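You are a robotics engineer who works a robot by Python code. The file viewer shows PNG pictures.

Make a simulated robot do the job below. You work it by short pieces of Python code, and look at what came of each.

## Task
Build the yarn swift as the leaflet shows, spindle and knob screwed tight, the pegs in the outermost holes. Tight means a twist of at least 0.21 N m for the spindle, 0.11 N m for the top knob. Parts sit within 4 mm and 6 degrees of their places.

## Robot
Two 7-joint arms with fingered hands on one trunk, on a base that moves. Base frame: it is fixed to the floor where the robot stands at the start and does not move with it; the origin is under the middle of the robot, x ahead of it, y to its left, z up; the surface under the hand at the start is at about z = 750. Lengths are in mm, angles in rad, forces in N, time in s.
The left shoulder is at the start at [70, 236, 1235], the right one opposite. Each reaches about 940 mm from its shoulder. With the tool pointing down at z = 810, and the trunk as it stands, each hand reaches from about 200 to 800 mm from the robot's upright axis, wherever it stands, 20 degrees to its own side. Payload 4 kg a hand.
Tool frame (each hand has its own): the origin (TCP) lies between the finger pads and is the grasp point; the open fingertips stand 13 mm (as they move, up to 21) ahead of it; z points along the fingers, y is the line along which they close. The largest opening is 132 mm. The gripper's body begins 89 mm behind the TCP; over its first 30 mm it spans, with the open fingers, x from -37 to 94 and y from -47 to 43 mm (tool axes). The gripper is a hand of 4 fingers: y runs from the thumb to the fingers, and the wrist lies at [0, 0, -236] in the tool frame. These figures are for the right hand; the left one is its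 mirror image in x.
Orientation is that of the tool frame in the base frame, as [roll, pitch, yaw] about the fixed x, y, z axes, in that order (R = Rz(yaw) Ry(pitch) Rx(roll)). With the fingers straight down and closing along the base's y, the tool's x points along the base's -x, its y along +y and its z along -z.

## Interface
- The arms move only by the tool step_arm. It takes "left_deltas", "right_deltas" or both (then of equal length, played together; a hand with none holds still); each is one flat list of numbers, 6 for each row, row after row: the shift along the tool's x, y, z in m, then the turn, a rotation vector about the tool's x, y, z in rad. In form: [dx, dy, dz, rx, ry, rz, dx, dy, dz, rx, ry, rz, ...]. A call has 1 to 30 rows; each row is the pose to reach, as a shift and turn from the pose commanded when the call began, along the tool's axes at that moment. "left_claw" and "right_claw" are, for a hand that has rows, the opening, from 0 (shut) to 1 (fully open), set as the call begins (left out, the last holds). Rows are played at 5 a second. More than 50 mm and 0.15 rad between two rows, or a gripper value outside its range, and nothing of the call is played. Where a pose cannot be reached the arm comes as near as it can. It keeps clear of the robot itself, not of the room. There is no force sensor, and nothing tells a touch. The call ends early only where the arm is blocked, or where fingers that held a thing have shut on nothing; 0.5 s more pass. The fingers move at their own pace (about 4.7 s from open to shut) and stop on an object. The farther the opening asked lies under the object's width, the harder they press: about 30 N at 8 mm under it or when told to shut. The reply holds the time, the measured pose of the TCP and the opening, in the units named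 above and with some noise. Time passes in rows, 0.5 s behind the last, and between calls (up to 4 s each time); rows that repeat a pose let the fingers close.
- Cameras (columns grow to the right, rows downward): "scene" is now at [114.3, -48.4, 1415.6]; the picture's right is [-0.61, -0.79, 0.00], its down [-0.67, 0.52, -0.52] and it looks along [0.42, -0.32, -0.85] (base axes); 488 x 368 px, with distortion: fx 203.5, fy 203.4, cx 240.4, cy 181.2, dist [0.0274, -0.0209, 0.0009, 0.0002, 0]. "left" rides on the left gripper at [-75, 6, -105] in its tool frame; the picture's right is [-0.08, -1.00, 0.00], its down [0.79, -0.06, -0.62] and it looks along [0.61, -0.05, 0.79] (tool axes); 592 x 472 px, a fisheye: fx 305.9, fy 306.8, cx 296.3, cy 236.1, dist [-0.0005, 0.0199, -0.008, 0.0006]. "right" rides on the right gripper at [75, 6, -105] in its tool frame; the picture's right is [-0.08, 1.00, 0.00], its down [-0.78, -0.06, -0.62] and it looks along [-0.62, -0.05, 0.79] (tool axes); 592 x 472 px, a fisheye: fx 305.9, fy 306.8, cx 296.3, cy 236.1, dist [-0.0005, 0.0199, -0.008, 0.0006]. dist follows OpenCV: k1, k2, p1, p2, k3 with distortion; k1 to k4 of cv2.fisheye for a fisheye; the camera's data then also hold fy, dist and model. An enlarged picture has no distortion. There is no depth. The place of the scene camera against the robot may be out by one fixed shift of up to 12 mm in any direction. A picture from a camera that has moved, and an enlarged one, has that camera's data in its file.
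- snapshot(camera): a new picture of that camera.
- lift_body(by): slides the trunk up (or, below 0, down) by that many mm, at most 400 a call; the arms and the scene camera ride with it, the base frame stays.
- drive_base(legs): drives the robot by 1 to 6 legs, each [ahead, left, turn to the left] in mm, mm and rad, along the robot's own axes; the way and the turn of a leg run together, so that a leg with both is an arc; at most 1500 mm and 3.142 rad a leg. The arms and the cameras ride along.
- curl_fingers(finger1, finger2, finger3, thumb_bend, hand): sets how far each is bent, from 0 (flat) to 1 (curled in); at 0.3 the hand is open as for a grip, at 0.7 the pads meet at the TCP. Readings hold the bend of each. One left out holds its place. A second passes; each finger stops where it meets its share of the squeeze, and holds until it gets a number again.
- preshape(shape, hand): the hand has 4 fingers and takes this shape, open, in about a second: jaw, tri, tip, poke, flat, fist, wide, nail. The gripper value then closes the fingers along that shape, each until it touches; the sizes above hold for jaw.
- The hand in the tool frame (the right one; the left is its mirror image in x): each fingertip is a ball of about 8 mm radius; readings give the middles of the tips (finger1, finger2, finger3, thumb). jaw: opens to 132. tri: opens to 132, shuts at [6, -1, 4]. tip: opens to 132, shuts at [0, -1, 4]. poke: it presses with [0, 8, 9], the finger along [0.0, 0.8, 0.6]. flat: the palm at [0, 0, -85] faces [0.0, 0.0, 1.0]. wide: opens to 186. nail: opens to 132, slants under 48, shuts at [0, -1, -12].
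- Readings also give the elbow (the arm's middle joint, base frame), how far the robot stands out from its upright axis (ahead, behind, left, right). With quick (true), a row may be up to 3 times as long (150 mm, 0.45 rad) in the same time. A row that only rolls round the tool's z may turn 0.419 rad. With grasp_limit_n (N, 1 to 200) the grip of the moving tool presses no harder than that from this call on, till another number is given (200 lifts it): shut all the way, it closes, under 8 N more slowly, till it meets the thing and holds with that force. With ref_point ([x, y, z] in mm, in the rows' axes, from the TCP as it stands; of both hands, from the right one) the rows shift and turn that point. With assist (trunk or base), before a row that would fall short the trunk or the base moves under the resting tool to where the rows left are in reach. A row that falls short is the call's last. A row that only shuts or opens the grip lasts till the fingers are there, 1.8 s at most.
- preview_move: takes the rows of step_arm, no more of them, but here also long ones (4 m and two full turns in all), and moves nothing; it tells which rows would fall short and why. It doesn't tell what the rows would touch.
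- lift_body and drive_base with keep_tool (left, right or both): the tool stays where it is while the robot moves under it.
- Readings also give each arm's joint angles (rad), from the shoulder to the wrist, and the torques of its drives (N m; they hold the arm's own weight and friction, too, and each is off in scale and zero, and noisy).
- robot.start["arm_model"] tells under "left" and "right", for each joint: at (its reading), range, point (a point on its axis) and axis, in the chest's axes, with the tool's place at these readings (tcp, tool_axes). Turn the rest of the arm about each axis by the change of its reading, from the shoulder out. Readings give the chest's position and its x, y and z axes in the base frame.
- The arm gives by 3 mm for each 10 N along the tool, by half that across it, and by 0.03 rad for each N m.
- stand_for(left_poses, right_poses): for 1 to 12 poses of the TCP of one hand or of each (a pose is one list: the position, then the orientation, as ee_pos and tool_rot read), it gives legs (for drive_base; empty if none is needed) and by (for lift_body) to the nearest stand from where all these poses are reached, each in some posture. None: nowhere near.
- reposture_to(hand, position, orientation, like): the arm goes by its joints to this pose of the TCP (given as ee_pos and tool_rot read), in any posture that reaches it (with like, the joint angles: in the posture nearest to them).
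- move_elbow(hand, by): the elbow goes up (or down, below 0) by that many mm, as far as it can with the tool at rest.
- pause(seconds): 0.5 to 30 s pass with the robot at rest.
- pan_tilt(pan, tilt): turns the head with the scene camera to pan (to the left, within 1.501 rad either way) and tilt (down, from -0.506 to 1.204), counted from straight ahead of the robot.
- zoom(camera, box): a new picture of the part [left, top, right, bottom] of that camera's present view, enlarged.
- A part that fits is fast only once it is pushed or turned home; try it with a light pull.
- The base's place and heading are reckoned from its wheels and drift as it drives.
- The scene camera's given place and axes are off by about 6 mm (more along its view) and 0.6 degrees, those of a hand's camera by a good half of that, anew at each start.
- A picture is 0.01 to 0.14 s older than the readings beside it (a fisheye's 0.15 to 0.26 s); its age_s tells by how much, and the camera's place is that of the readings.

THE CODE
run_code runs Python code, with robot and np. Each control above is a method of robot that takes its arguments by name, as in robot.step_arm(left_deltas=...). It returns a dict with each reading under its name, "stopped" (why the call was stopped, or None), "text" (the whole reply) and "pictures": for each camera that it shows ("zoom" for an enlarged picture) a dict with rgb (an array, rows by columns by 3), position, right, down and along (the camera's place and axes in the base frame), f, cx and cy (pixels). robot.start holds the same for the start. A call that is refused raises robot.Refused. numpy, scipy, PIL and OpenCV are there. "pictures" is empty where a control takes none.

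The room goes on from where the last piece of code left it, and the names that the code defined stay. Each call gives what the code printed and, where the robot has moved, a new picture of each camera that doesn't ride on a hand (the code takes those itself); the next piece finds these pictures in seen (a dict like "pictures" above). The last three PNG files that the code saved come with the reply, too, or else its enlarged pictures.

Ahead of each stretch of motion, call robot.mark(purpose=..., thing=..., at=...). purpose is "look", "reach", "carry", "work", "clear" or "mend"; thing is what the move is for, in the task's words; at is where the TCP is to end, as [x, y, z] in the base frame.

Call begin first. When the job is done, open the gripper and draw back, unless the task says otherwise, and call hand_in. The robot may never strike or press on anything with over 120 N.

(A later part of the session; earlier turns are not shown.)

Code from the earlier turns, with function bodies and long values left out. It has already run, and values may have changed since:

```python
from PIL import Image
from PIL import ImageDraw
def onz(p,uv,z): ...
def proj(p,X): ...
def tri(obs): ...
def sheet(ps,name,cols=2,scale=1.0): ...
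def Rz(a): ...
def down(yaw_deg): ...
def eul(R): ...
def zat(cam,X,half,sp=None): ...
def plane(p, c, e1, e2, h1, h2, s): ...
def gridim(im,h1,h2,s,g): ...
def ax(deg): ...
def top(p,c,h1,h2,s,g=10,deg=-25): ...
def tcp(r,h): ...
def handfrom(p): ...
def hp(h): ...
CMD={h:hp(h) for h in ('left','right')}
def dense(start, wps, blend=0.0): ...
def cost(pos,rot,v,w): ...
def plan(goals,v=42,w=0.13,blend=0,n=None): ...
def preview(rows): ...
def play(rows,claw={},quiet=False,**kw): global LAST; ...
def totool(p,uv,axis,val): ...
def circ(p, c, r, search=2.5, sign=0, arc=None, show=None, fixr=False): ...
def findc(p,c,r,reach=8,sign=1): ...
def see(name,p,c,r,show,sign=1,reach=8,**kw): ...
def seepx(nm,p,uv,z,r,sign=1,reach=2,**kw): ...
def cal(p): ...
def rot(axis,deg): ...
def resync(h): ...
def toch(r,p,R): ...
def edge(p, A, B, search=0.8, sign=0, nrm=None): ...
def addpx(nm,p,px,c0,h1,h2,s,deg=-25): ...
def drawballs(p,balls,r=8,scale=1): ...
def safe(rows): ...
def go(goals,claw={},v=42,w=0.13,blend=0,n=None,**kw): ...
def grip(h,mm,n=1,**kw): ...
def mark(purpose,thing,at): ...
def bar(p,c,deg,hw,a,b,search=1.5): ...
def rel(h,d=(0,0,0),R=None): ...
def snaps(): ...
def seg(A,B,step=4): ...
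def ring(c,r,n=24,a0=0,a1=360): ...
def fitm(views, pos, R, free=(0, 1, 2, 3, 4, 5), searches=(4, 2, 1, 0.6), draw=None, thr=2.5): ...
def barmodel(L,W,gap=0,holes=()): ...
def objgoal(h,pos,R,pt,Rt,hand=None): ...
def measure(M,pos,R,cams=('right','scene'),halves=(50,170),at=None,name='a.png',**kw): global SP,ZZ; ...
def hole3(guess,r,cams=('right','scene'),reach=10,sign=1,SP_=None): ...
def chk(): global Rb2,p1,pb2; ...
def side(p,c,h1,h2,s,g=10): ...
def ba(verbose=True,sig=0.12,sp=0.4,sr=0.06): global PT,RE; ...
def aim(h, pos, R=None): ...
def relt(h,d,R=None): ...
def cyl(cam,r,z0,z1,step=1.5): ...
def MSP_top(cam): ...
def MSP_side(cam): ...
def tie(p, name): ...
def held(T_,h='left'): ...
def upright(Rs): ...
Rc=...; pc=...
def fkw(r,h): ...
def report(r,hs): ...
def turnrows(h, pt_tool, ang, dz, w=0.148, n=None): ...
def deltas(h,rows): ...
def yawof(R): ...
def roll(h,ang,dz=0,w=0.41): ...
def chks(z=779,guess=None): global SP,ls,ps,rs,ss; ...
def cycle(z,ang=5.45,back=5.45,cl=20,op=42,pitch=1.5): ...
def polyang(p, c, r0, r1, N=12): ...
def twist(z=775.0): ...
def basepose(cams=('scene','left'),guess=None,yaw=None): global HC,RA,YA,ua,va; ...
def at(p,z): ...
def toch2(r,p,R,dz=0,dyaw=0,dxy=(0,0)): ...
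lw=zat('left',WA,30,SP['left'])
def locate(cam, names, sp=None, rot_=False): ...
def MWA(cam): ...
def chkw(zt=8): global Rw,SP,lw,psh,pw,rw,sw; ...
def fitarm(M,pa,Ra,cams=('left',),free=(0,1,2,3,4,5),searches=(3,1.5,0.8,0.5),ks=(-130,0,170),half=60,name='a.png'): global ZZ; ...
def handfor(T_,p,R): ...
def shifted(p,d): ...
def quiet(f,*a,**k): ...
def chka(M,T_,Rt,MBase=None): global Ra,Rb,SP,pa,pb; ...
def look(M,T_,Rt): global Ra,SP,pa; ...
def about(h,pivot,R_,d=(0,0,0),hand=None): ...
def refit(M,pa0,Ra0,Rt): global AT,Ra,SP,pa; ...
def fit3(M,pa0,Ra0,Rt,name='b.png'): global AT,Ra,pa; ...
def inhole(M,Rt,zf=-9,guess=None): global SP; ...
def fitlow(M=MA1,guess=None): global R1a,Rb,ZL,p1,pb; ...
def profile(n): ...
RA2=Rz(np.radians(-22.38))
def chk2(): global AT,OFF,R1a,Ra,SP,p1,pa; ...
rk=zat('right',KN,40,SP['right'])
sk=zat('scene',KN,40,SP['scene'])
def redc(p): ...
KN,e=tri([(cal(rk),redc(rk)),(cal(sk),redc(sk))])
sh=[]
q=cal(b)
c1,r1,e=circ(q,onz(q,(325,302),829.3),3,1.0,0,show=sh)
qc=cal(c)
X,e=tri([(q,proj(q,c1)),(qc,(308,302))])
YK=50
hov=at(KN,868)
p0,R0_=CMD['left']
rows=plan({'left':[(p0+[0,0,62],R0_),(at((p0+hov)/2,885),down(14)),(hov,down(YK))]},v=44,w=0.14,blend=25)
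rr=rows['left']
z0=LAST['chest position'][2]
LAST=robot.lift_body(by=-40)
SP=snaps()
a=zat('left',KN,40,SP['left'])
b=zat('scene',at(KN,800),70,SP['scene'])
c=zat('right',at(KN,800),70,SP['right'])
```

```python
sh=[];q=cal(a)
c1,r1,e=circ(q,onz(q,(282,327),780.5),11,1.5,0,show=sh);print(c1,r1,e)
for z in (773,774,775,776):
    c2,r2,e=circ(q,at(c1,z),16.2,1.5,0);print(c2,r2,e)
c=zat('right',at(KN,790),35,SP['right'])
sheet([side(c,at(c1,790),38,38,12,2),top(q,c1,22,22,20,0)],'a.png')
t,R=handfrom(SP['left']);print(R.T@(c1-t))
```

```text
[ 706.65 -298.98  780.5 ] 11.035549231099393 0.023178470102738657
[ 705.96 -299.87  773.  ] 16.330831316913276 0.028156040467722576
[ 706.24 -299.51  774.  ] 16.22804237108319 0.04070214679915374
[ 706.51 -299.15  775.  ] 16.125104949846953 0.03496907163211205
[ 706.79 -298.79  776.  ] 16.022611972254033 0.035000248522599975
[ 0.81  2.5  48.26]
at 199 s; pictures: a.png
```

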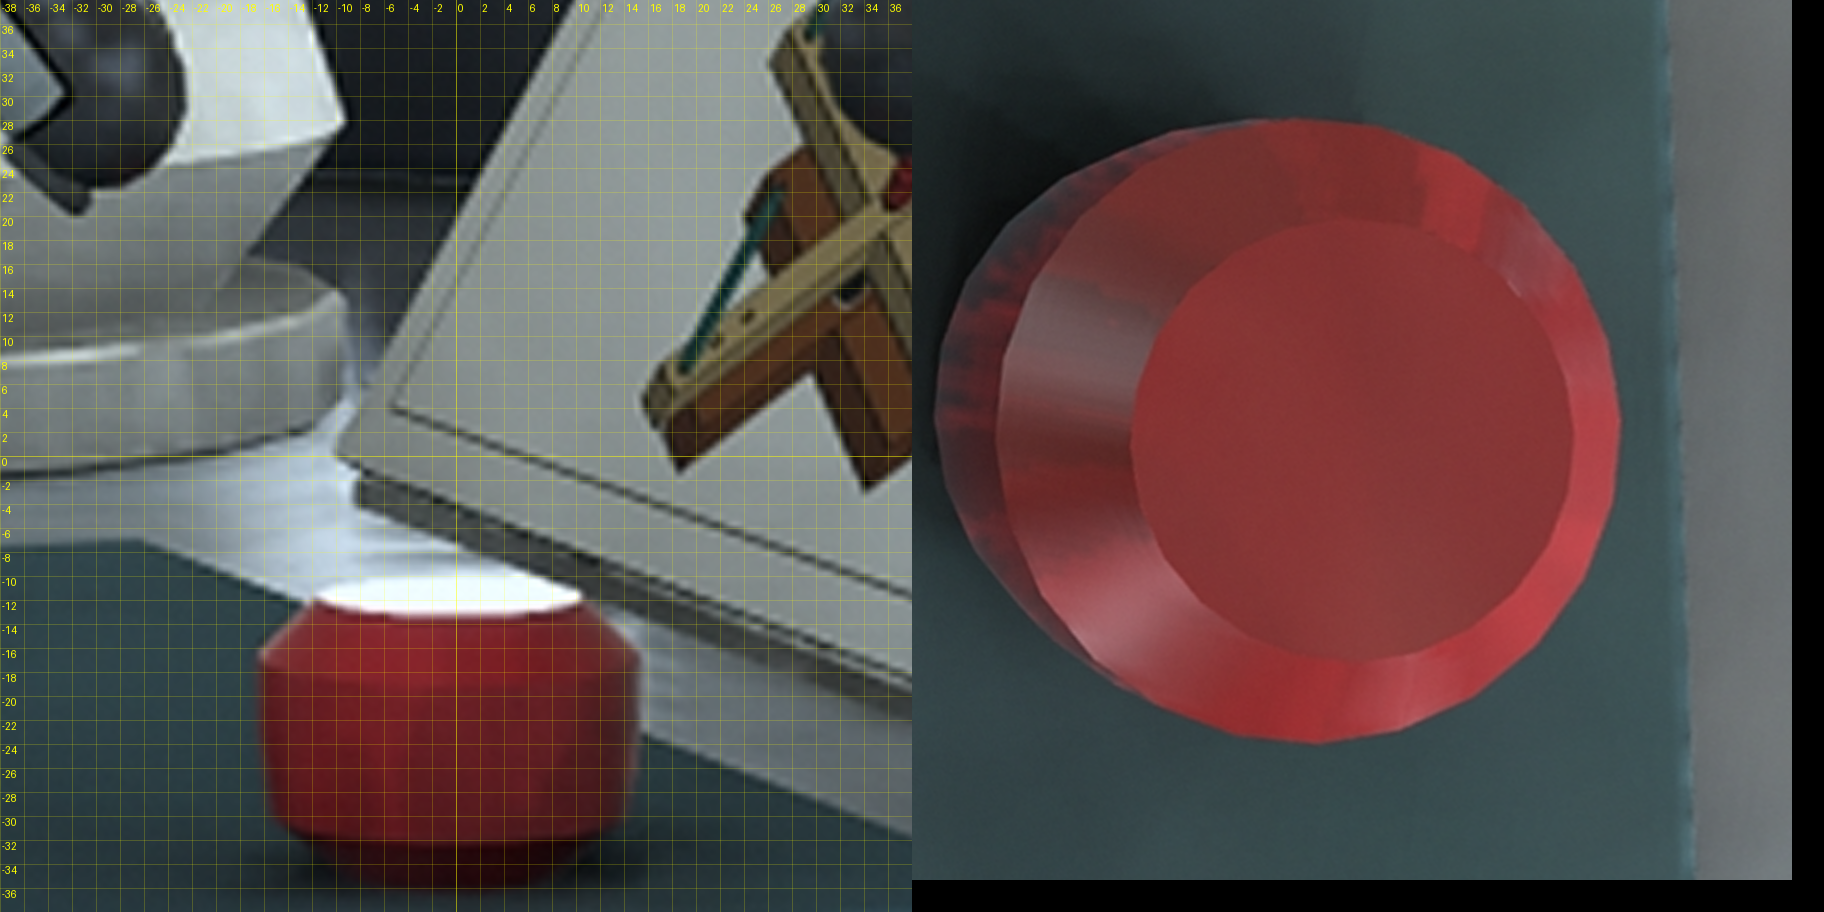

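```python
def MK(cam):
    a=np.degrees(np.arctan2(cam[1],cam[0]));el=np.degrees(np.arctan2(cam[2],np.hypot(cam[0],cam[1])))
    m=[ring((0,0,0),10.95,48),ring((0,0,-5),15.93,30,a-80,a+80),ring((0,0,-18),14.93,20,a-50,a+50)]
    if el>48: m.append(ring((0,0,-5),15.93,30,a+100,a+260))
    else: m.append(cyl(cam,15.9,-12,-5.5,0.7))
    return np.vstack(m)
KT=c1.copy()
go({'left':[aim('left',at(KT,775.8),down(YK))]},{'left':48},v=25)
def chkk(guess,free=(0,1,2),name='a.png',cams=('left',)):
    global SP,pk,Rk,lk,rk,sk
    SP=snaps();t,R=handfrom(SP['left']);g_=np.array(guess,float)
    lk=zat('left',g_-[0,0,12],42,SP['left']);rk=zat('right',g_-[0,0,12],35,SP['right']);sk=zat('scene',g_-[0,0,12],50,SP['scene']);dr=[]
    V={'left':lk,'right':rk,'scene':sk}
    pk,Rk=fitm([(V[c_],MK) for c_ in cams],g_,np.eye(3),free=(0,1),searches=(2.5,1.5,0.8,0.5),thr=1.0)
    pk,Rk=fitm([(V[c_],MK) for c_ in cams],pk,np.eye(3),free=free,searches=(1,0.7,0.5),thr=1.0,draw=dr)
    print('in tool',R.T@(pk-t),'axis in tool',R.T@Rk[:,2],'yaw',yawof(R))
    sheet([dr[0],side(rk,pk-[0,0,16],24,24,12,2),sk],name,cols=3);return R.T@(pk-t)
chkk(KT)
```

```text
left at [ 706.81 -300.41  776.1 ] err cam [1.2  0.18 1.06] fk [0.04 3.37 0.2 ] rot err [0.23 0.01 0.28] gap 48.5
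   q [1.281, 0.487, -2.283, 0.295, -0.956, 0.674, -1.389] tq [24.18, 4.68, 0.87, -6.82, -0.13, -0.05, 0.07]
   tips [[-23.6, 32.1, 5.6], [-0.5, 31.9, 4.1], [23.7, 32.2, 4.7], [0.0, -34.2, 2.5]]
fit [ 707.4  -300.06  780.5 ] rpy [0. 0. 0.] med 0.06 [127]
fit [ 707.57 -299.83  780.99] rpy [0. 0. 0.] med 0.03 [128]
in tool [-0.94 -0.2  -4.88] axis in tool [-0.  0. -1.] yaw 49.89265736683237
at 200 s; pictures: scene, a.png
```

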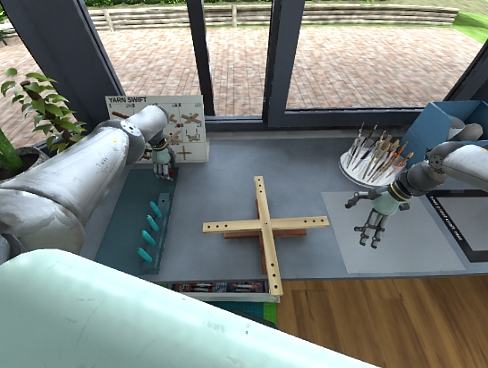

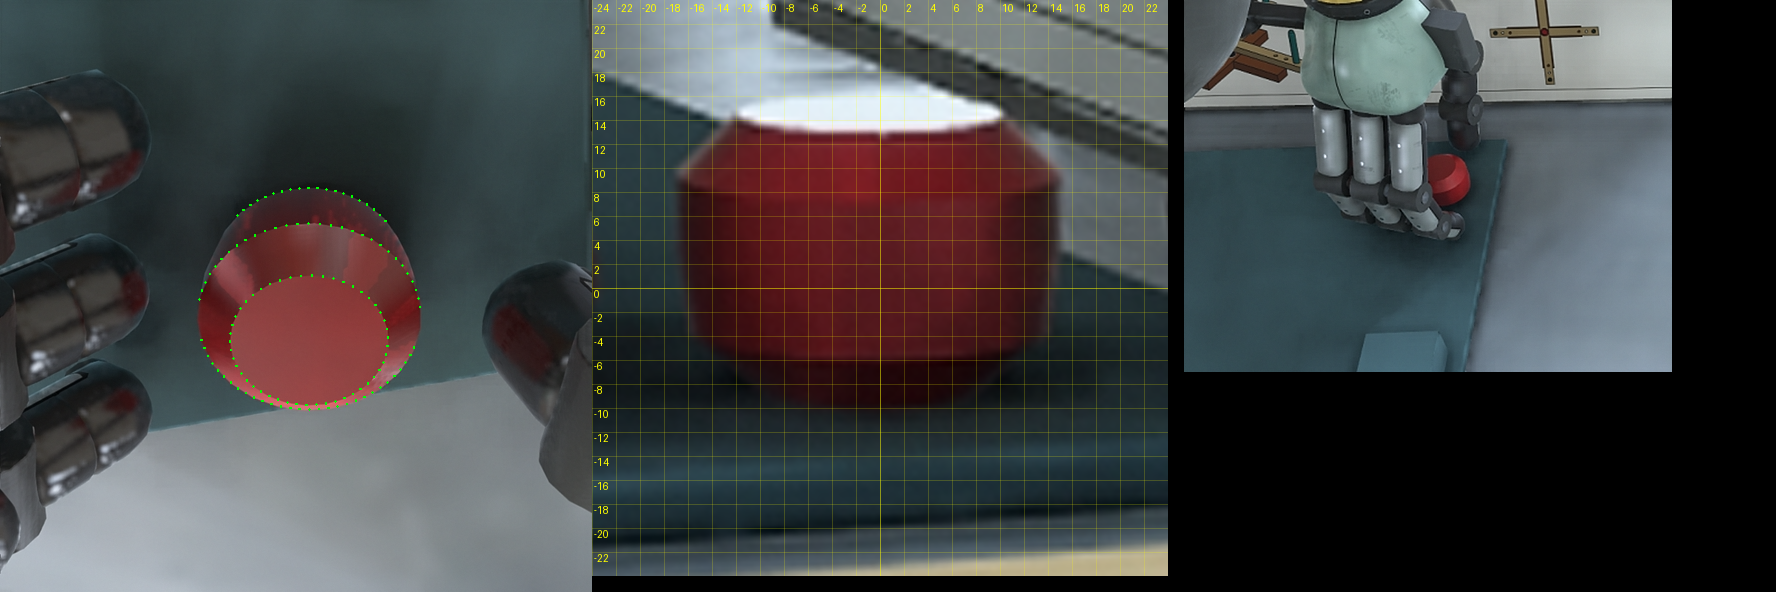

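```python
play({'left':[relt('left',[-0.8,0,1.2])]*5},{'left':25})
chkk(pk,free=(0,1,2,3,4))
```

```text
left at [ 705.54 -298.63  773.39] err cam [-0.59  1.35 -0.46] fk [-0.11  2.11  0.39] rot err [ 0.3  -0.05  0.22] gap 25.7
   q [1.279, 0.485, -2.292, 0.293, -0.946, 0.682, -1.379] tq [24.71, 4.7, 0.53, -7.09, 0.01, -0.04, 0.11]
   tips [[-23.2, 12.7, 2.7], [0.5, 25.0, 6.0], [22.9, 15.5, 3.4], [-0.7, -17.6, 1.9]]
fit [ 705.48 -298.98  780.99] rpy [0. 0. 0.] med 0.11 [123]
fit [ 705.84 -298.45  782.07] rpy [ 0.   -1.21  0.  ] med 0.03 [124]
in tool [-0.36 -0.1  -8.68] axis in tool [ 0.01  0.02 -1.  ] yaw 49.83240815461494
at 201 s; pictures: scene, a.png
```

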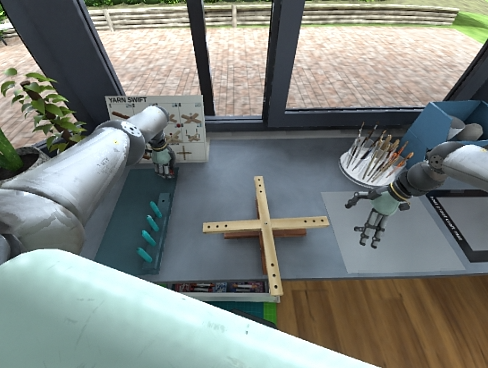

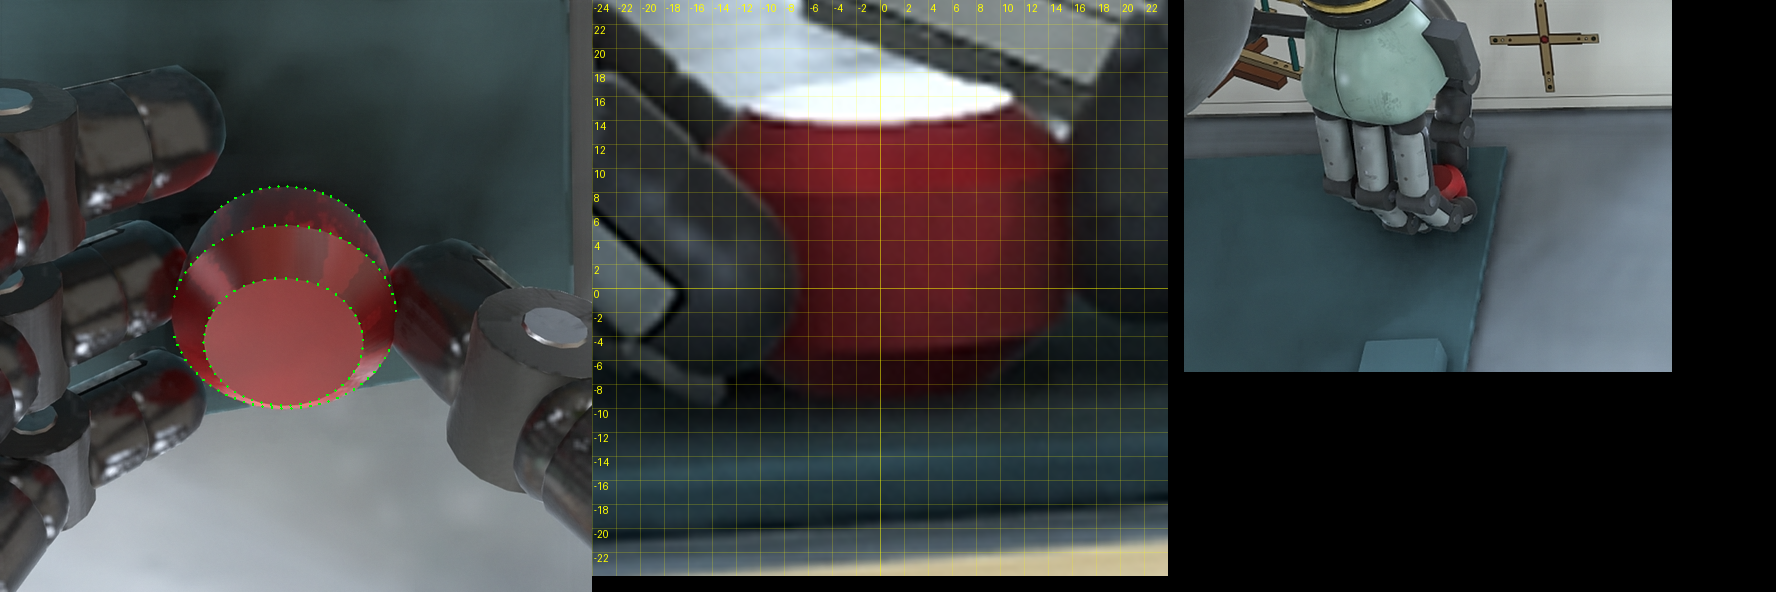

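```python
p0,R0_=CMD['left'];SHc=np.array([271.3,-547.6,829.3])
tgt=at(SHc,829.3+28+14.3+1)
mark('carry','top knob',at(SHc,841))
rows=plan({'left':[(p0+[0,0,25],R0_),(at(p0+(tgt-p0)*0.15,860),down(75)),(at((p0+tgt)/2,880),down(128)),(tgt,down(205))]},v=44,w=0.146,blend=18)
for p,R in rows['left']: print(p,round(yawof(R),1))
play(safe(rows))
chkk(tgt+[1,0,8],free=(0,1,2,3,4))
sheet([SP['left'],SP['right']],'b.png')
```

```text
[ 705.81 -300.16  789.08] 49.6
[ 693.88 -306.96  810.33] 54.4
[ 672.58 -319.09  830.3 ] 62.7
[ 651.27 -331.22  850.28] 71.0
[ 628.68 -344.09  861.61] 79.3
[ 604.86 -357.65  864.74] 87.6
[ 581.04 -371.21  867.87] 95.8
[ 557.23 -384.78  871.  ] 104.1
[ 533.41 -398.34  874.13] 112.4
[ 509.59 -411.9   877.26] 120.7
[ 485.84 -425.43  879.7 ] 129.0
[ 462.4  -438.77  879.1 ] 137.3
[ 438.98 -452.11  878.31] 145.6
[ 415.56 -465.45  877.51] 153.9
[ 392.14 -478.78  876.71] 162.2
[ 368.73 -492.12  875.92] 170.5
[ 345.31 -505.46  875.12] 178.8
[ 321.89 -518.79  874.32] -172.9
[ 298.47 -532.13  873.52] -164.6
[ 280.9  -542.13  872.93] -158.4
[ 272.71 -546.8   872.65] -155.5
[ 271.3 -547.6  872.6] -155.0
left at [ 274.97 -547.99  870.27] err cam [ 3.67 -0.39 -2.33] fk [ 0.3  -0.03 -0.57] rot err [-0.07 -0.01  0.34] gap 25.0
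   q [1.566, 0.284, -1.892, 1.717, -1.246, -0.049, 2.623] tq [21.7, 1.18, 6.5, 1.12, -0.02, 0.0, 0.14]
   tips [[-22.4, 18.2, 4.5], [0.5, 22.3, 6.5], [23.3, 20.8, 4.9], [0.5, -23.0, 4.6]]
fit [ 273.12 -547.45  880.6 ] rpy [0. 0. 0.] med 0.13 [100]
fit [ 274.25 -546.9   878.29] rpy [-2.    0.13 -0.  ] med 0.02 [123]
in tool [-0.2  -1.29 -8.03] axis in tool [ 0.02 -0.03 -1.  ] yaw -154.65693552609892
at 207 s; pictures: scene, a.png, b.png
```

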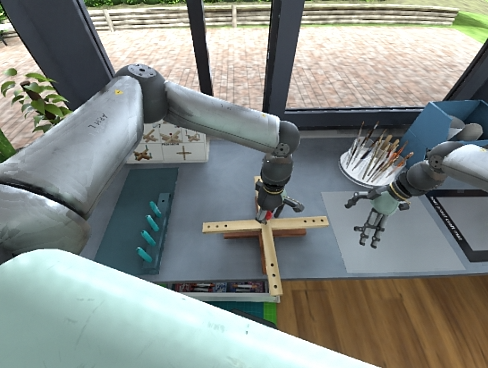

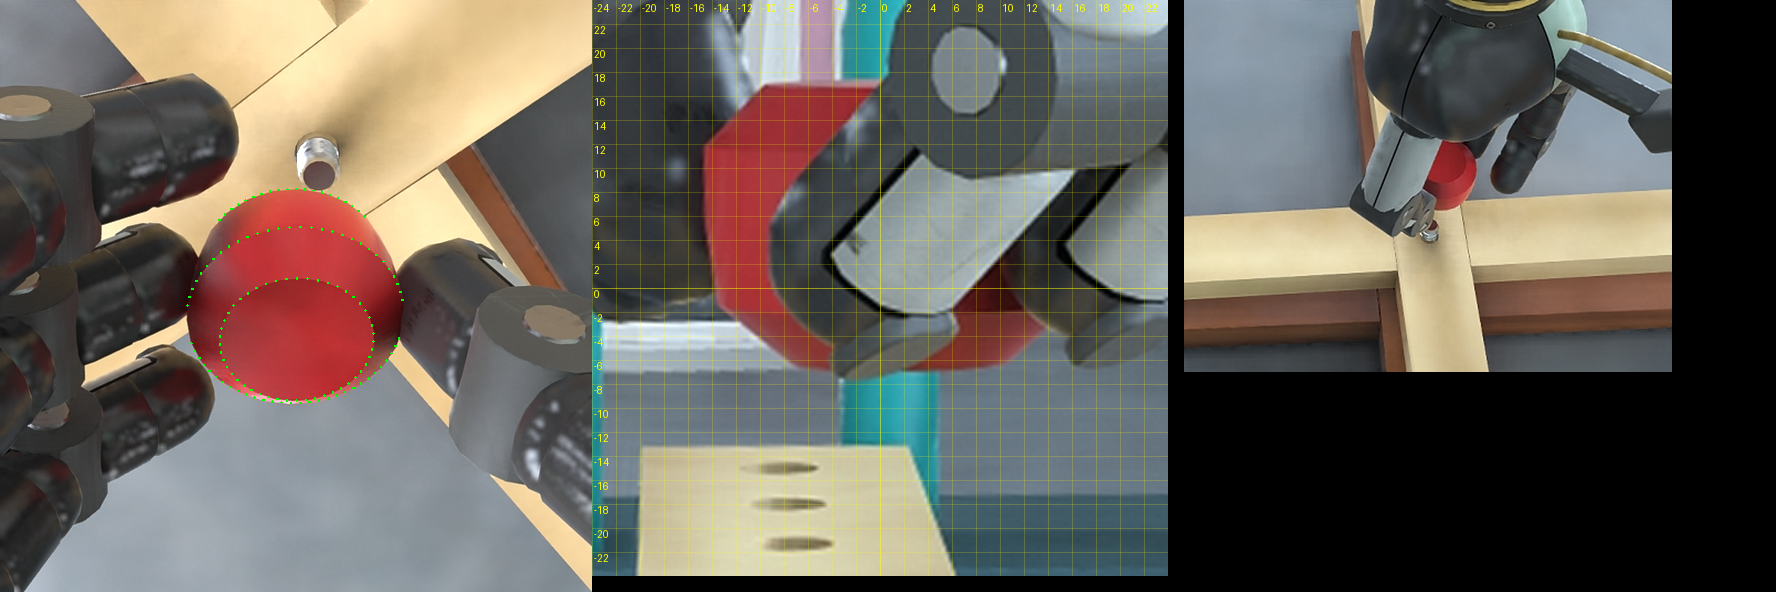

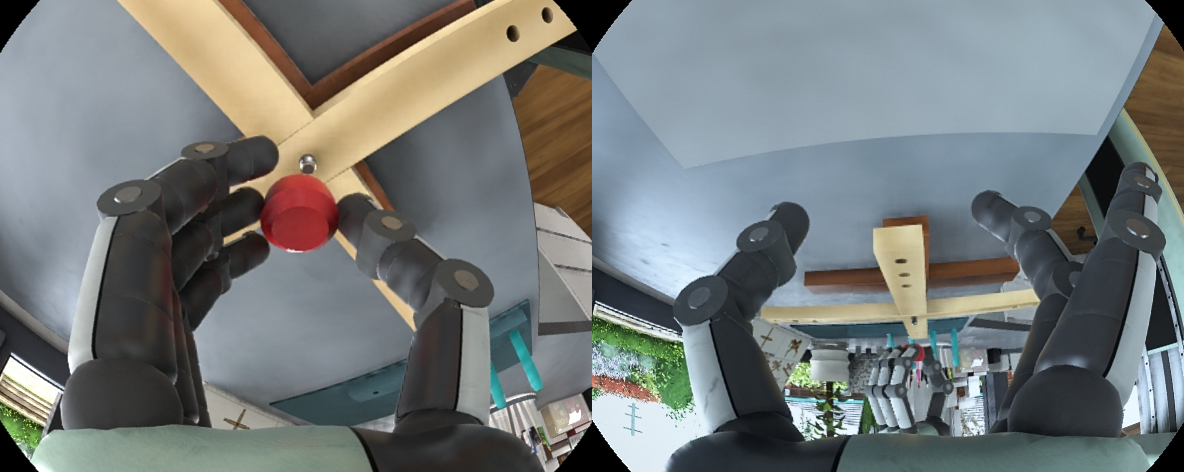

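```python
def MCR(cam):
    m=[seg((-110,s*17,0),(-20,s*17,0),3) for s in (1,-1)]+[seg((s*17,-110,0),(s*17,-20,0),3) for s in (1,-1)]+[seg((-16,-17,0),(12,-17,0),3),seg((-17,22,0),(-17,34,0),3)]
    return np.vstack(m)
def relk(name='a.png',shaft=False):
    global SP,pk,Rk,pc,Rc,lk,rk,sk,lw
    SP=snaps();t,R=handfrom(SP['left']);g_=t+R@TK[0];dr=[]
    lw=zat('left',at(SHc,825)-25*(RA2[:,0]+RA2[:,1]),105,SP['left']);tw,Rw=handfrom2(lw,SP['left'])
    pc,Rc=fitm([(lw,MCR)],at(g_,818.7),RA2,free=(0,1,5),searches=(6,3,1.5,0.8),thr=1.0)
    pc,Rc=fitm([(lw,MCR)],pc,Rc,free=(0,1,2,5),searches=(1,0.6),thr=1.0,draw=dr)
    pk,Rk=fitm([(lw,MK)],g_,R@TK[1],free=(0,1,2),searches=(2,1,0.6),thr=1.0)
    kb=pk-23*Rk[:,2];d=kb-pc;print('knob bottom - cross centre (u,v,z)',RA2.T@d)
    rk=zat('right',at(SHc,(kb[2]+835)/2),35,SP['right']);sk=zat('scene',at(SHc,840),50,SP['scene'])
    sheet([dr[0],side(rk,at(SHc,(kb[2]+845)/2),24,30,12,2),side(sk,at(SHc,(kb[2]+845)/2),24,50,7,2)],name,cols=3)
    return d
def handfrom2(z,s): return handfrom(s)
t,R=handfrom(SP['left']);TK=(R.T@(pk-t),R.T@Rk)
q=cal(lk);c1,r1,e=circ(q,onz(q,(319,174),829.3),3,1.0,0);print('shaft',c1,r1,e,'kb',pk-23*Rk[:,2],RA2.T@(pk-23*Rk[:,2]-c1))
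d=relk()
```

```text
shaft [ 269.65 -544.31  829.3 ] 2.9800724786750625 0.020999460517461932 kb [ 274.19 -547.7   855.31] [ 5.5  -1.41 26.01]
fit [ 269.44 -544.57  818.7 ] rpy [  0.     0.   -22.58] med 0.07 [129]
fit [ 269.47 -544.49  818.55] rpy [  0.     0.   -22.55] med 0.07 [130]
fit [ 274.37 -546.88  877.91] rpy [-2.    0.13 -0.  ] med 0.06 [122]
knob bottom - cross centre (u,v,z) [ 5.7  -1.1  36.37]
at 207 s; pictures: a.png
```

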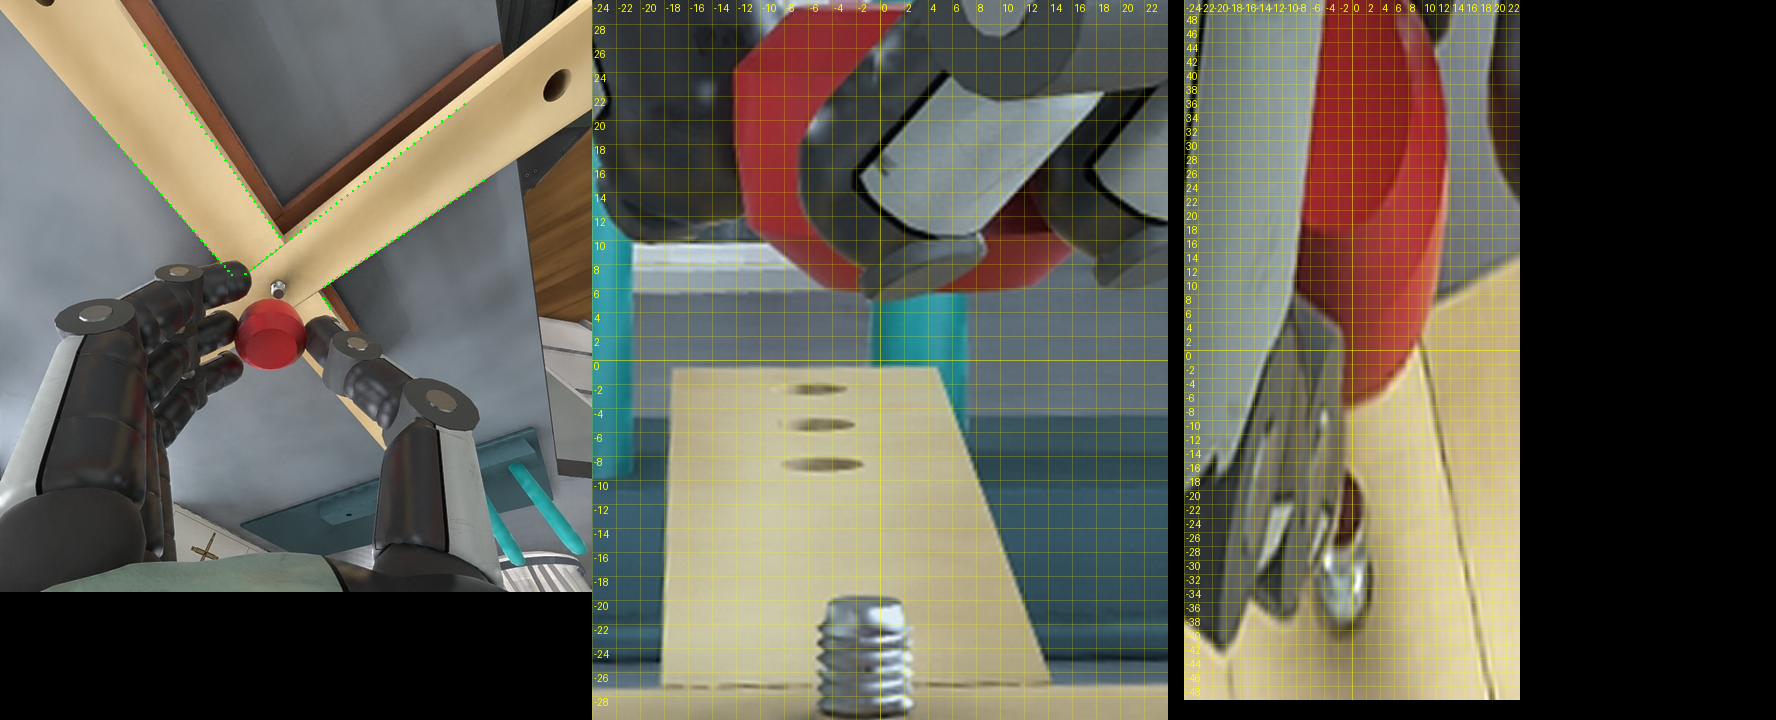

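```python
go({'left':[rel('left',RA2@np.array([-5.3,1.3,-23.5]))]},v=14)
d=relk()
```

```text
left at [ 268.93 -544.28  846.59] err cam [ 2.03  0.1  -2.51] fk [ 0.78  1.38 -1.7 ] rot err [-0.01 -0.17  0.27] gap 25.0
   q [1.52, 0.279, -1.913, 1.703, -1.218, -0.094, 2.616] tq [21.7, 0.45, 6.8, 1.66, 0.1, -0.06, 0.16]
   tips [[-22.4, 18.2, 4.5], [0.5, 22.3, 6.5], [23.3, 20.8, 4.9], [0.5, -23.0, 4.6]]
fit [ 264.18 -544.78  818.7 ] rpy [  0.     0.   -22.68] med 0.08 [89]
fit [ 265.1  -543.75  814.92] rpy [  0.     0.   -22.52] med 0.07 [117]
fit [ 268.46 -543.18  853.97] rpy [-1.95 -0.03 -0.08] med 0.08 [125]
knob bottom - cross centre (u,v,z) [ 3.19  1.09 16.06]
at 208 s; pictures: scene, a.png
```

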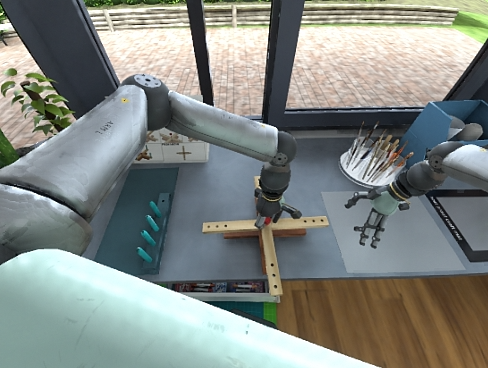

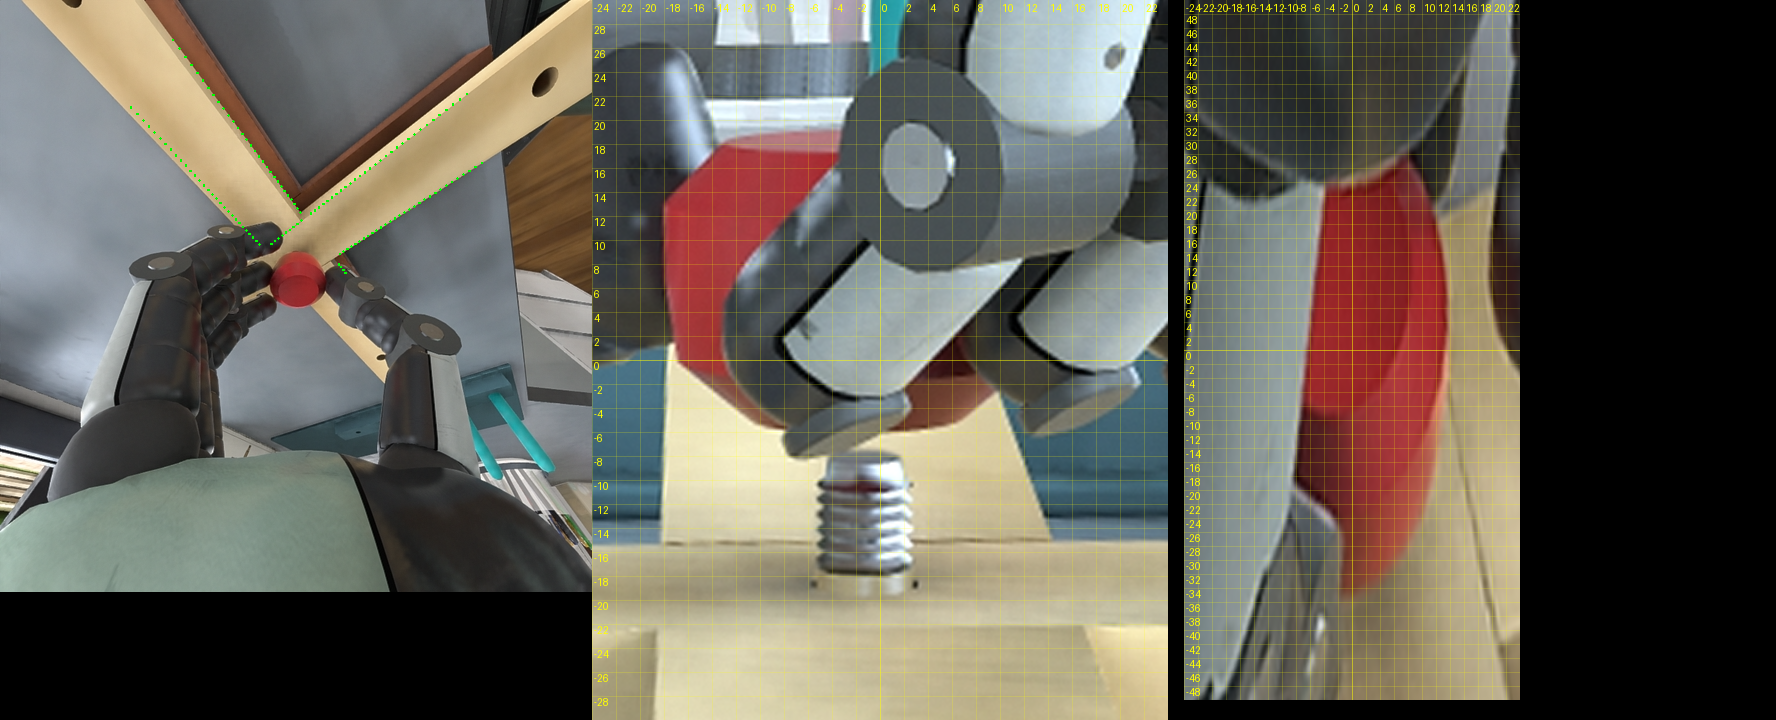

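```python
PC0=np.array([269.47,-544.49,818.55])
def relk(name='a.png',pc0=None):
    global SP,pk,Rk,pc,Rc,lk,rk,sk,lw
    SP=snaps();t,R=handfrom(SP['left']);g_=t+R@TK[0];dr=[]
    cam=SP['left']['position'];sg=np.sign(RA2.T@(np.array(cam)-SHc))
    def M(c_):
        m=[seg((sg[0]*110,s*17,0),(sg[0]*30,s*17,0),3) for s in (1,-1)]+[seg((s*17,sg[1]*110,0),(s*17,sg[1]*30,0),3) for s in (1,-1)]+[seg((sg[0]*110,sg[1]*17,-18),(sg[0]*25,sg[1]*17,-18),3),seg((sg[0]*17,sg[1]*110,-18),(sg[0]*17,sg[1]*25,-18),3)]
        return np.vstack(m)
    lw=zat('left',at(SHc,825)+25*(sg[0]*RA2[:,0]+sg[1]*RA2[:,1]),85,SP['left'])
    pc,Rc=fitm([(lw,M)],PC0 if pc0 is None else pc0,RA2,free=(0,1,2,5),searches=(2.5,1.5,0.8,0.6),thr=1.0,draw=dr)
    pk,Rk=fitm([(lw,MK)],g_,R@TK[1],free=(0,1,2),searches=(2,1,0.6),thr=1.0)
    kb=pk-23*Rk[:,2];d=kb-pc;print('knob bottom - cross centre (u,v,z)',RA2.T@d,'in tool',R.T@(pk-t))
    rk=zat('right',at(SHc,832),35,SP['right']);sk=zat('scene',at(SHc,840),50,SP['scene'])
    sheet([dr[0],side(rk,at(SHc,834),24,26,12,2),sk],name,cols=3)
    return d
d=relk()
```

```text
fit [ 267.76 -545.17  815.52] rpy [  0.     0.   -22.61] med 0.06 [158]
fit [ 268.28 -543.19  854.32] rpy [-1.95 -0.03 -0.08] med 0.03 [121]
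knob bottom - cross centre (u,v,z) [ 0.03  1.31 15.82] in tool [-0.1  -1.25 -7.74]
at 208 s; pictures: a.png
```

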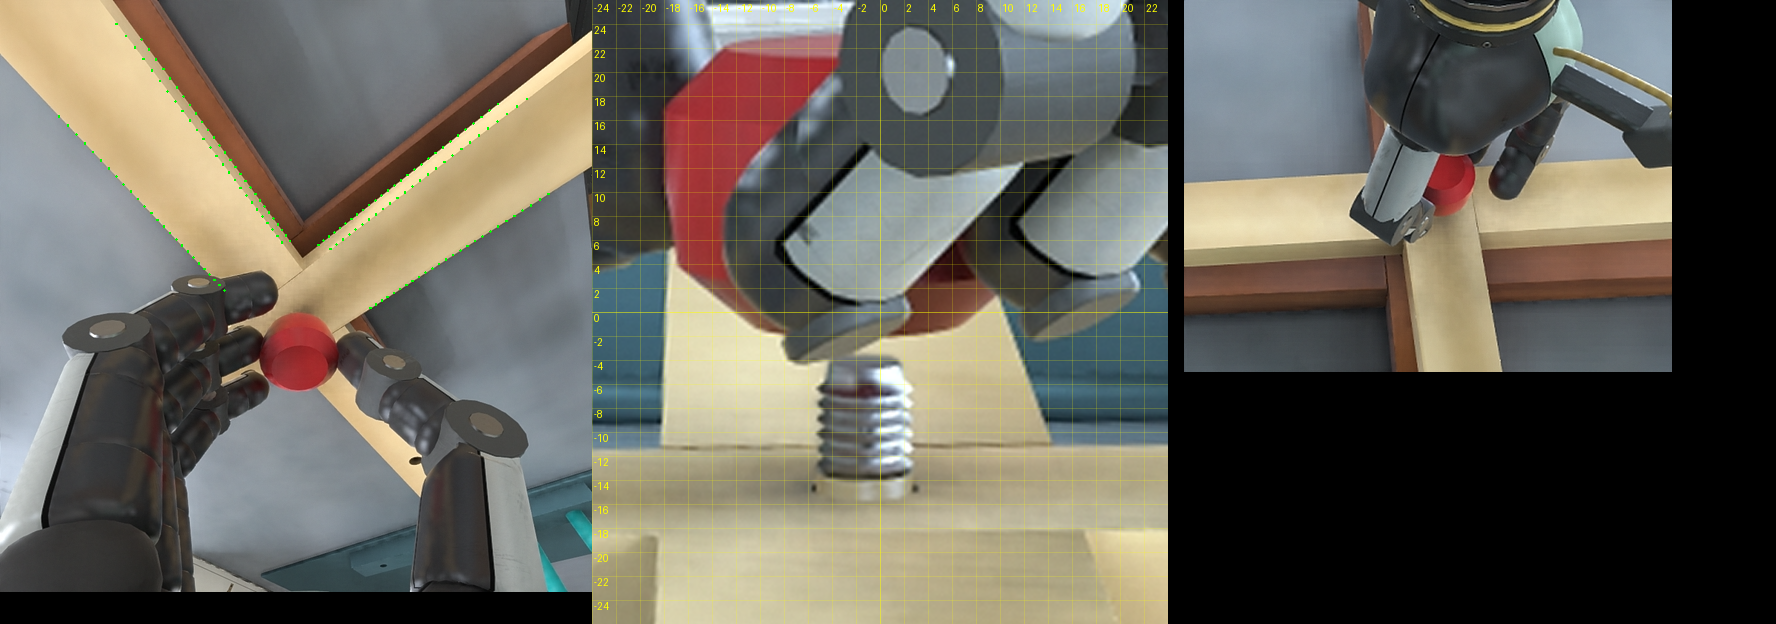

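```python
SP=snaps()
lw=zat('left',at(SHc,825)-18*(RA2[:,0]+RA2[:,1]),50,SP['left'])
pk,Rk=fitm([(lw,MK)],pk,Rk,free=(0,1,2,3,4),searches=(2,1,0.6),thr=1.0);kb=pk-23*Rk[:,2]
im=top(cal(lw),kb-[0,0,14.0],60,60,8,0,deg=-22.58)
dd=ImageDraw.Draw(im)
for s in (-17,17):
    for k in range(0,960,24): dd.line([480+s*8,k,480+s*8,k+8],fill=(255,0,255));dd.line([k,480+s*8,k+8,480+s*8],fill=(255,0,255))
sk=zat('scene',at(SHc,830),50,SP['scene']);dr=[]
def MCS(c_): return np.vstack([seg((-80,s*17,0),(-15,s*17,0),2) for s in (1,-1)]+[seg((s*17,g*100,0),(s*17,g*50,0),2) for s in (1,-1) for g in (1,-1)])
pcs,Rcs=fitm([(sk,MCS)],at(SHc,818.7),RA2,free=(0,1,5),searches=(5,3,1.5,1),thr=1.0,draw=dr)
def MKS(c_):
    a=np.degrees(np.arctan2(c_[1],c_[0]));return np.vstack([ring((0,0,0),10.95,20,a,a+150),ring((0,0,-5),15.93,20,a+85,a+150),ring((0,0,-18),14.93,20,a+5,a+90)])
pks,Rks=fitm([(sk,MKS)],pcs+[0,1,37],Rk,free=(0,1),searches=(3,1.5,1),thr=1.0,draw=dr)
print('scene: knob bottom - cross',RA2.T@(pks-23*Rk[:,2]-pcs))
sheet([im,dr[1].crop((144,90,344,290)).resize((960,960),Image.LANCZOS)],'a.png')
```

```text
fit [ 268.15 -543.2   854.62] rpy [-1.94  0.02 -0.08] med 0.03 [125]
fit [ 271.57 -546.08  818.7 ] rpy [  0.     0.   -22.66] med 0.10 [164]
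fit [ 270.39 -543.24  855.7 ] rpy [-1.94  0.02 -0.08] med 0.05 [58]
scene: knob bottom - cross [-1.88  1.45 14.01]
at 208 s; pictures: a.png
```

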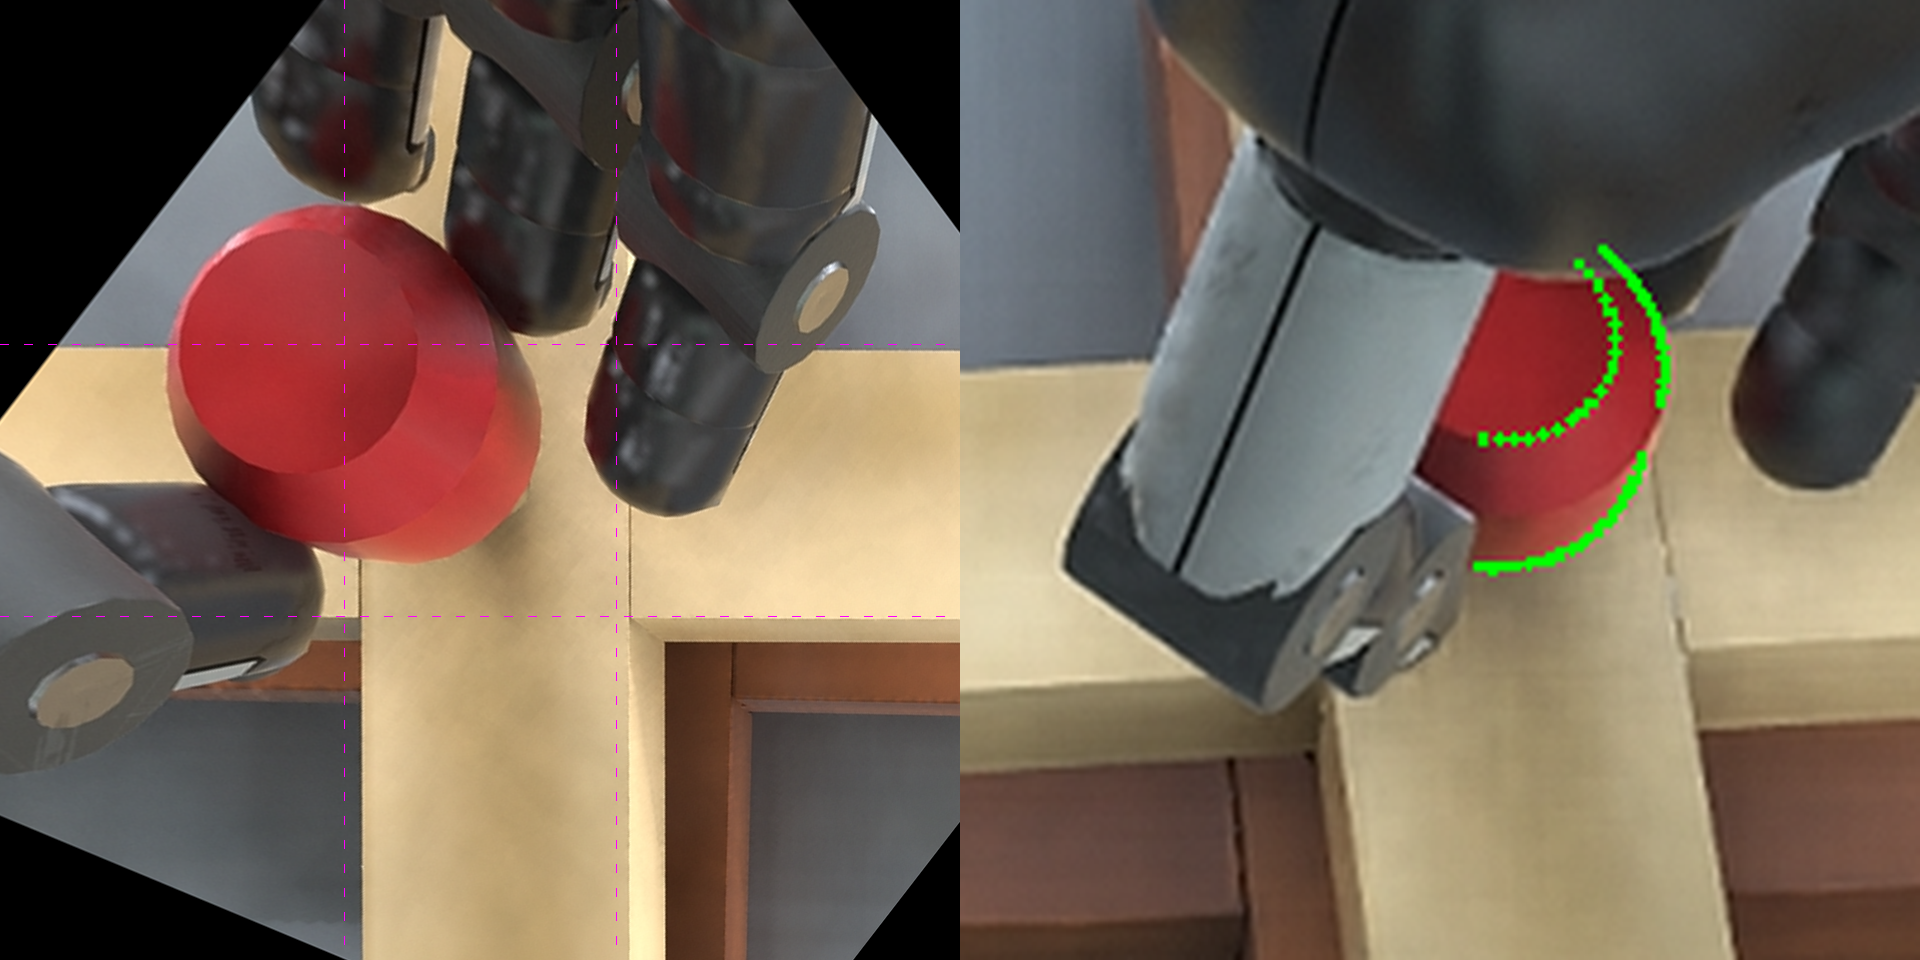

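```python
dl=RA2@np.array([0.6,-1.1,0])
play(safe({'left':[rel('left',dl+[0,0,-z]) for z in (1,2.5,4.5,6.3)]}))
def vk(name='a.png'):
    global SP,pk,Rk,lk,rk,sk
    SP=snaps();t,R=handfrom(SP['left']);g_=t+R@TK[0];dr=[]
    lk=zat('left',g_-[0,0,12],42,SP['left']);rk=zat('right',at(SHc,832),35,SP['right']);sk=zat('scene',at(SHc,800),230,SP['scene'])
    pk,Rk=quiet(fitm,[(lk,MK)],g_,np.eye(3),free=(0,1,2),searches=(3,1.5,0.8),thr=1.0)
    pk,Rk=fitm([(lk,MK)],pk,np.eye(3),free=(0,1,2,3,4),searches=(1,0.7,0.5),thr=1.0,draw=dr)
    print('in tool',R.T@(pk-t),'axis in tool',R.T@Rk[:,2],'yaw',yawof(R))
    sheet([dr[0],side(rk,at(SHc,834),24,26,12,2),sk],name,cols=3);return R.T@(pk-t)
off=vk()
```

```text
left at [ 268.83 -545.22  841.43] err cam [ 1.8   0.41 -1.37] fk [ 1.03  1.78 -1.16] rot err [-0.05 -0.05  0.37] gap 25.0
   q [1.51, 0.274, -1.918, 1.688, -1.211, -0.098, 2.606] tq [21.45, -0.69, 6.56, 0.83, 0.13, -0.06, 0.16]
   tips [[-22.4, 18.2, 4.5], [0.5, 22.3, 6.5], [23.3, 20.8, 4.9], [0.5, -23.0, 4.6]]
fit [ 268.07 -544.15  849.45] rpy [-1.95  0.12 -0.  ] med 0.03 [123]
in tool [-0.22 -1.28 -8.03] axis in tool [ 0.02 -0.03 -1.  ] yaw -154.6300541197714
at 209 s; pictures: scene, a.png
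```

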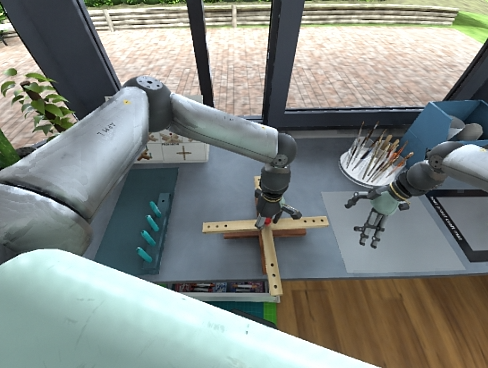

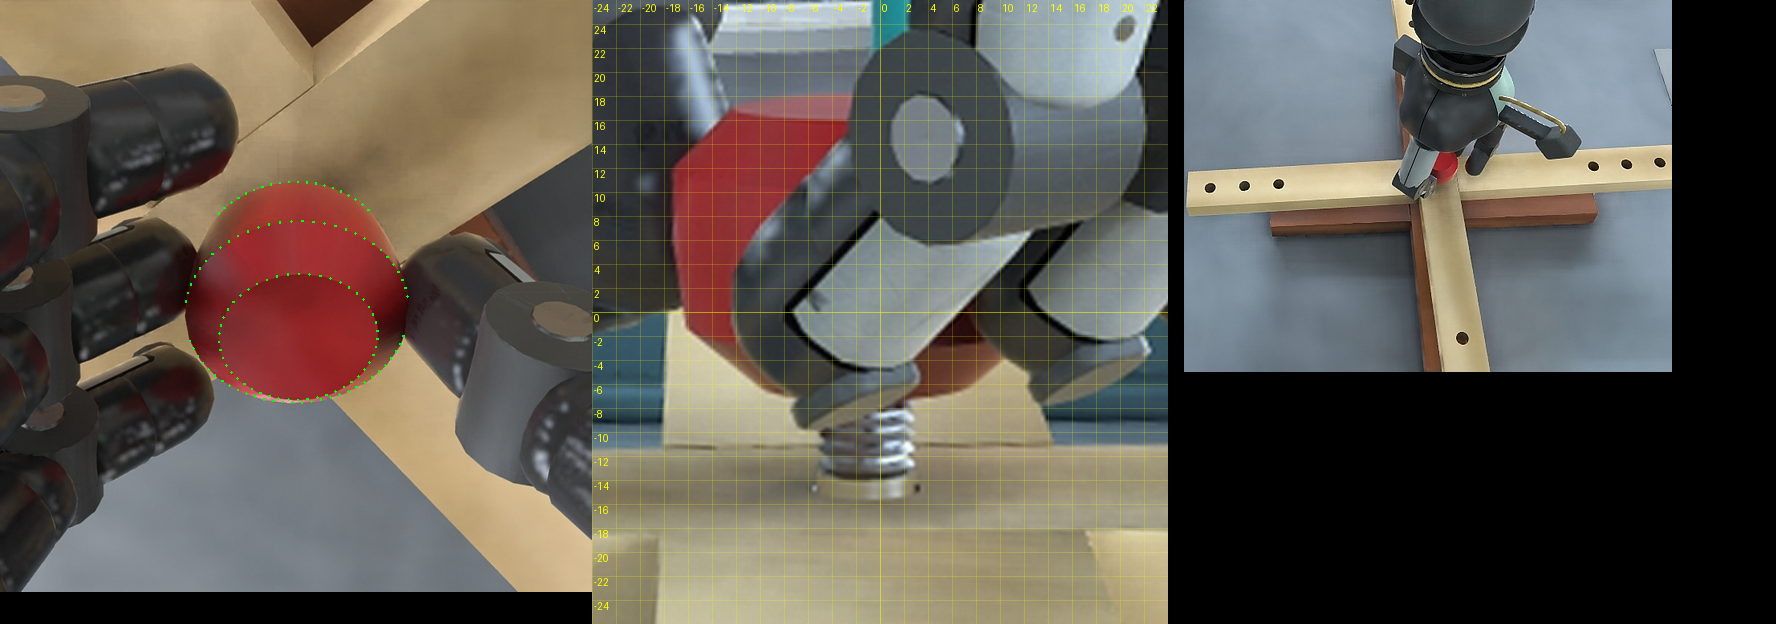

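```python
mark('work','top knob',CMD['left'][0]-[0,0,7])
p0,R0_=CMD['left']
rows=[(p0-[0,0,z],R0_@Rz(a_)) for z,a_ in [(1.0,0),(1.8,0.12),(2.1,0.45),(2.2,0.85),(2.3,1.25),(2.4,1.65),(2.5,2.05),(2.55,2.32),(2.6,2.42)]]
play(safe({'left':rows}))
off=vk()
```

```text
left at [ 270.6  -548.13  839.87] err cam [ 3.57 -2.5  -0.33] fk [ 2.82 -0.75  0.  ] rot err [ 0.11 -0.21  0.4 ] gap 24.6
   q [1.737, 0.145, -2.246, 1.726, -0.904, 0.066, 0.326] tq [21.02, 0.27, 6.07, -0.81, 0.33, 0.23, 0.18]
   tips [[-22.6, 16.8, 4.9], [0.5, 22.3, 6.5], [23.6, 18.8, 4.9], [0.5, -23.0, 4.6]]
fit [ 270.93 -550.5   848.77] rpy [ 0.06 -0.07  0.  ] med 0.02 [125]
in tool [ 2.03 -1.26 -8.9 ] axis in tool [-0. -0. -1.] yaw 66.74667255733176
at 211 s; pictures: scene, a.png
```

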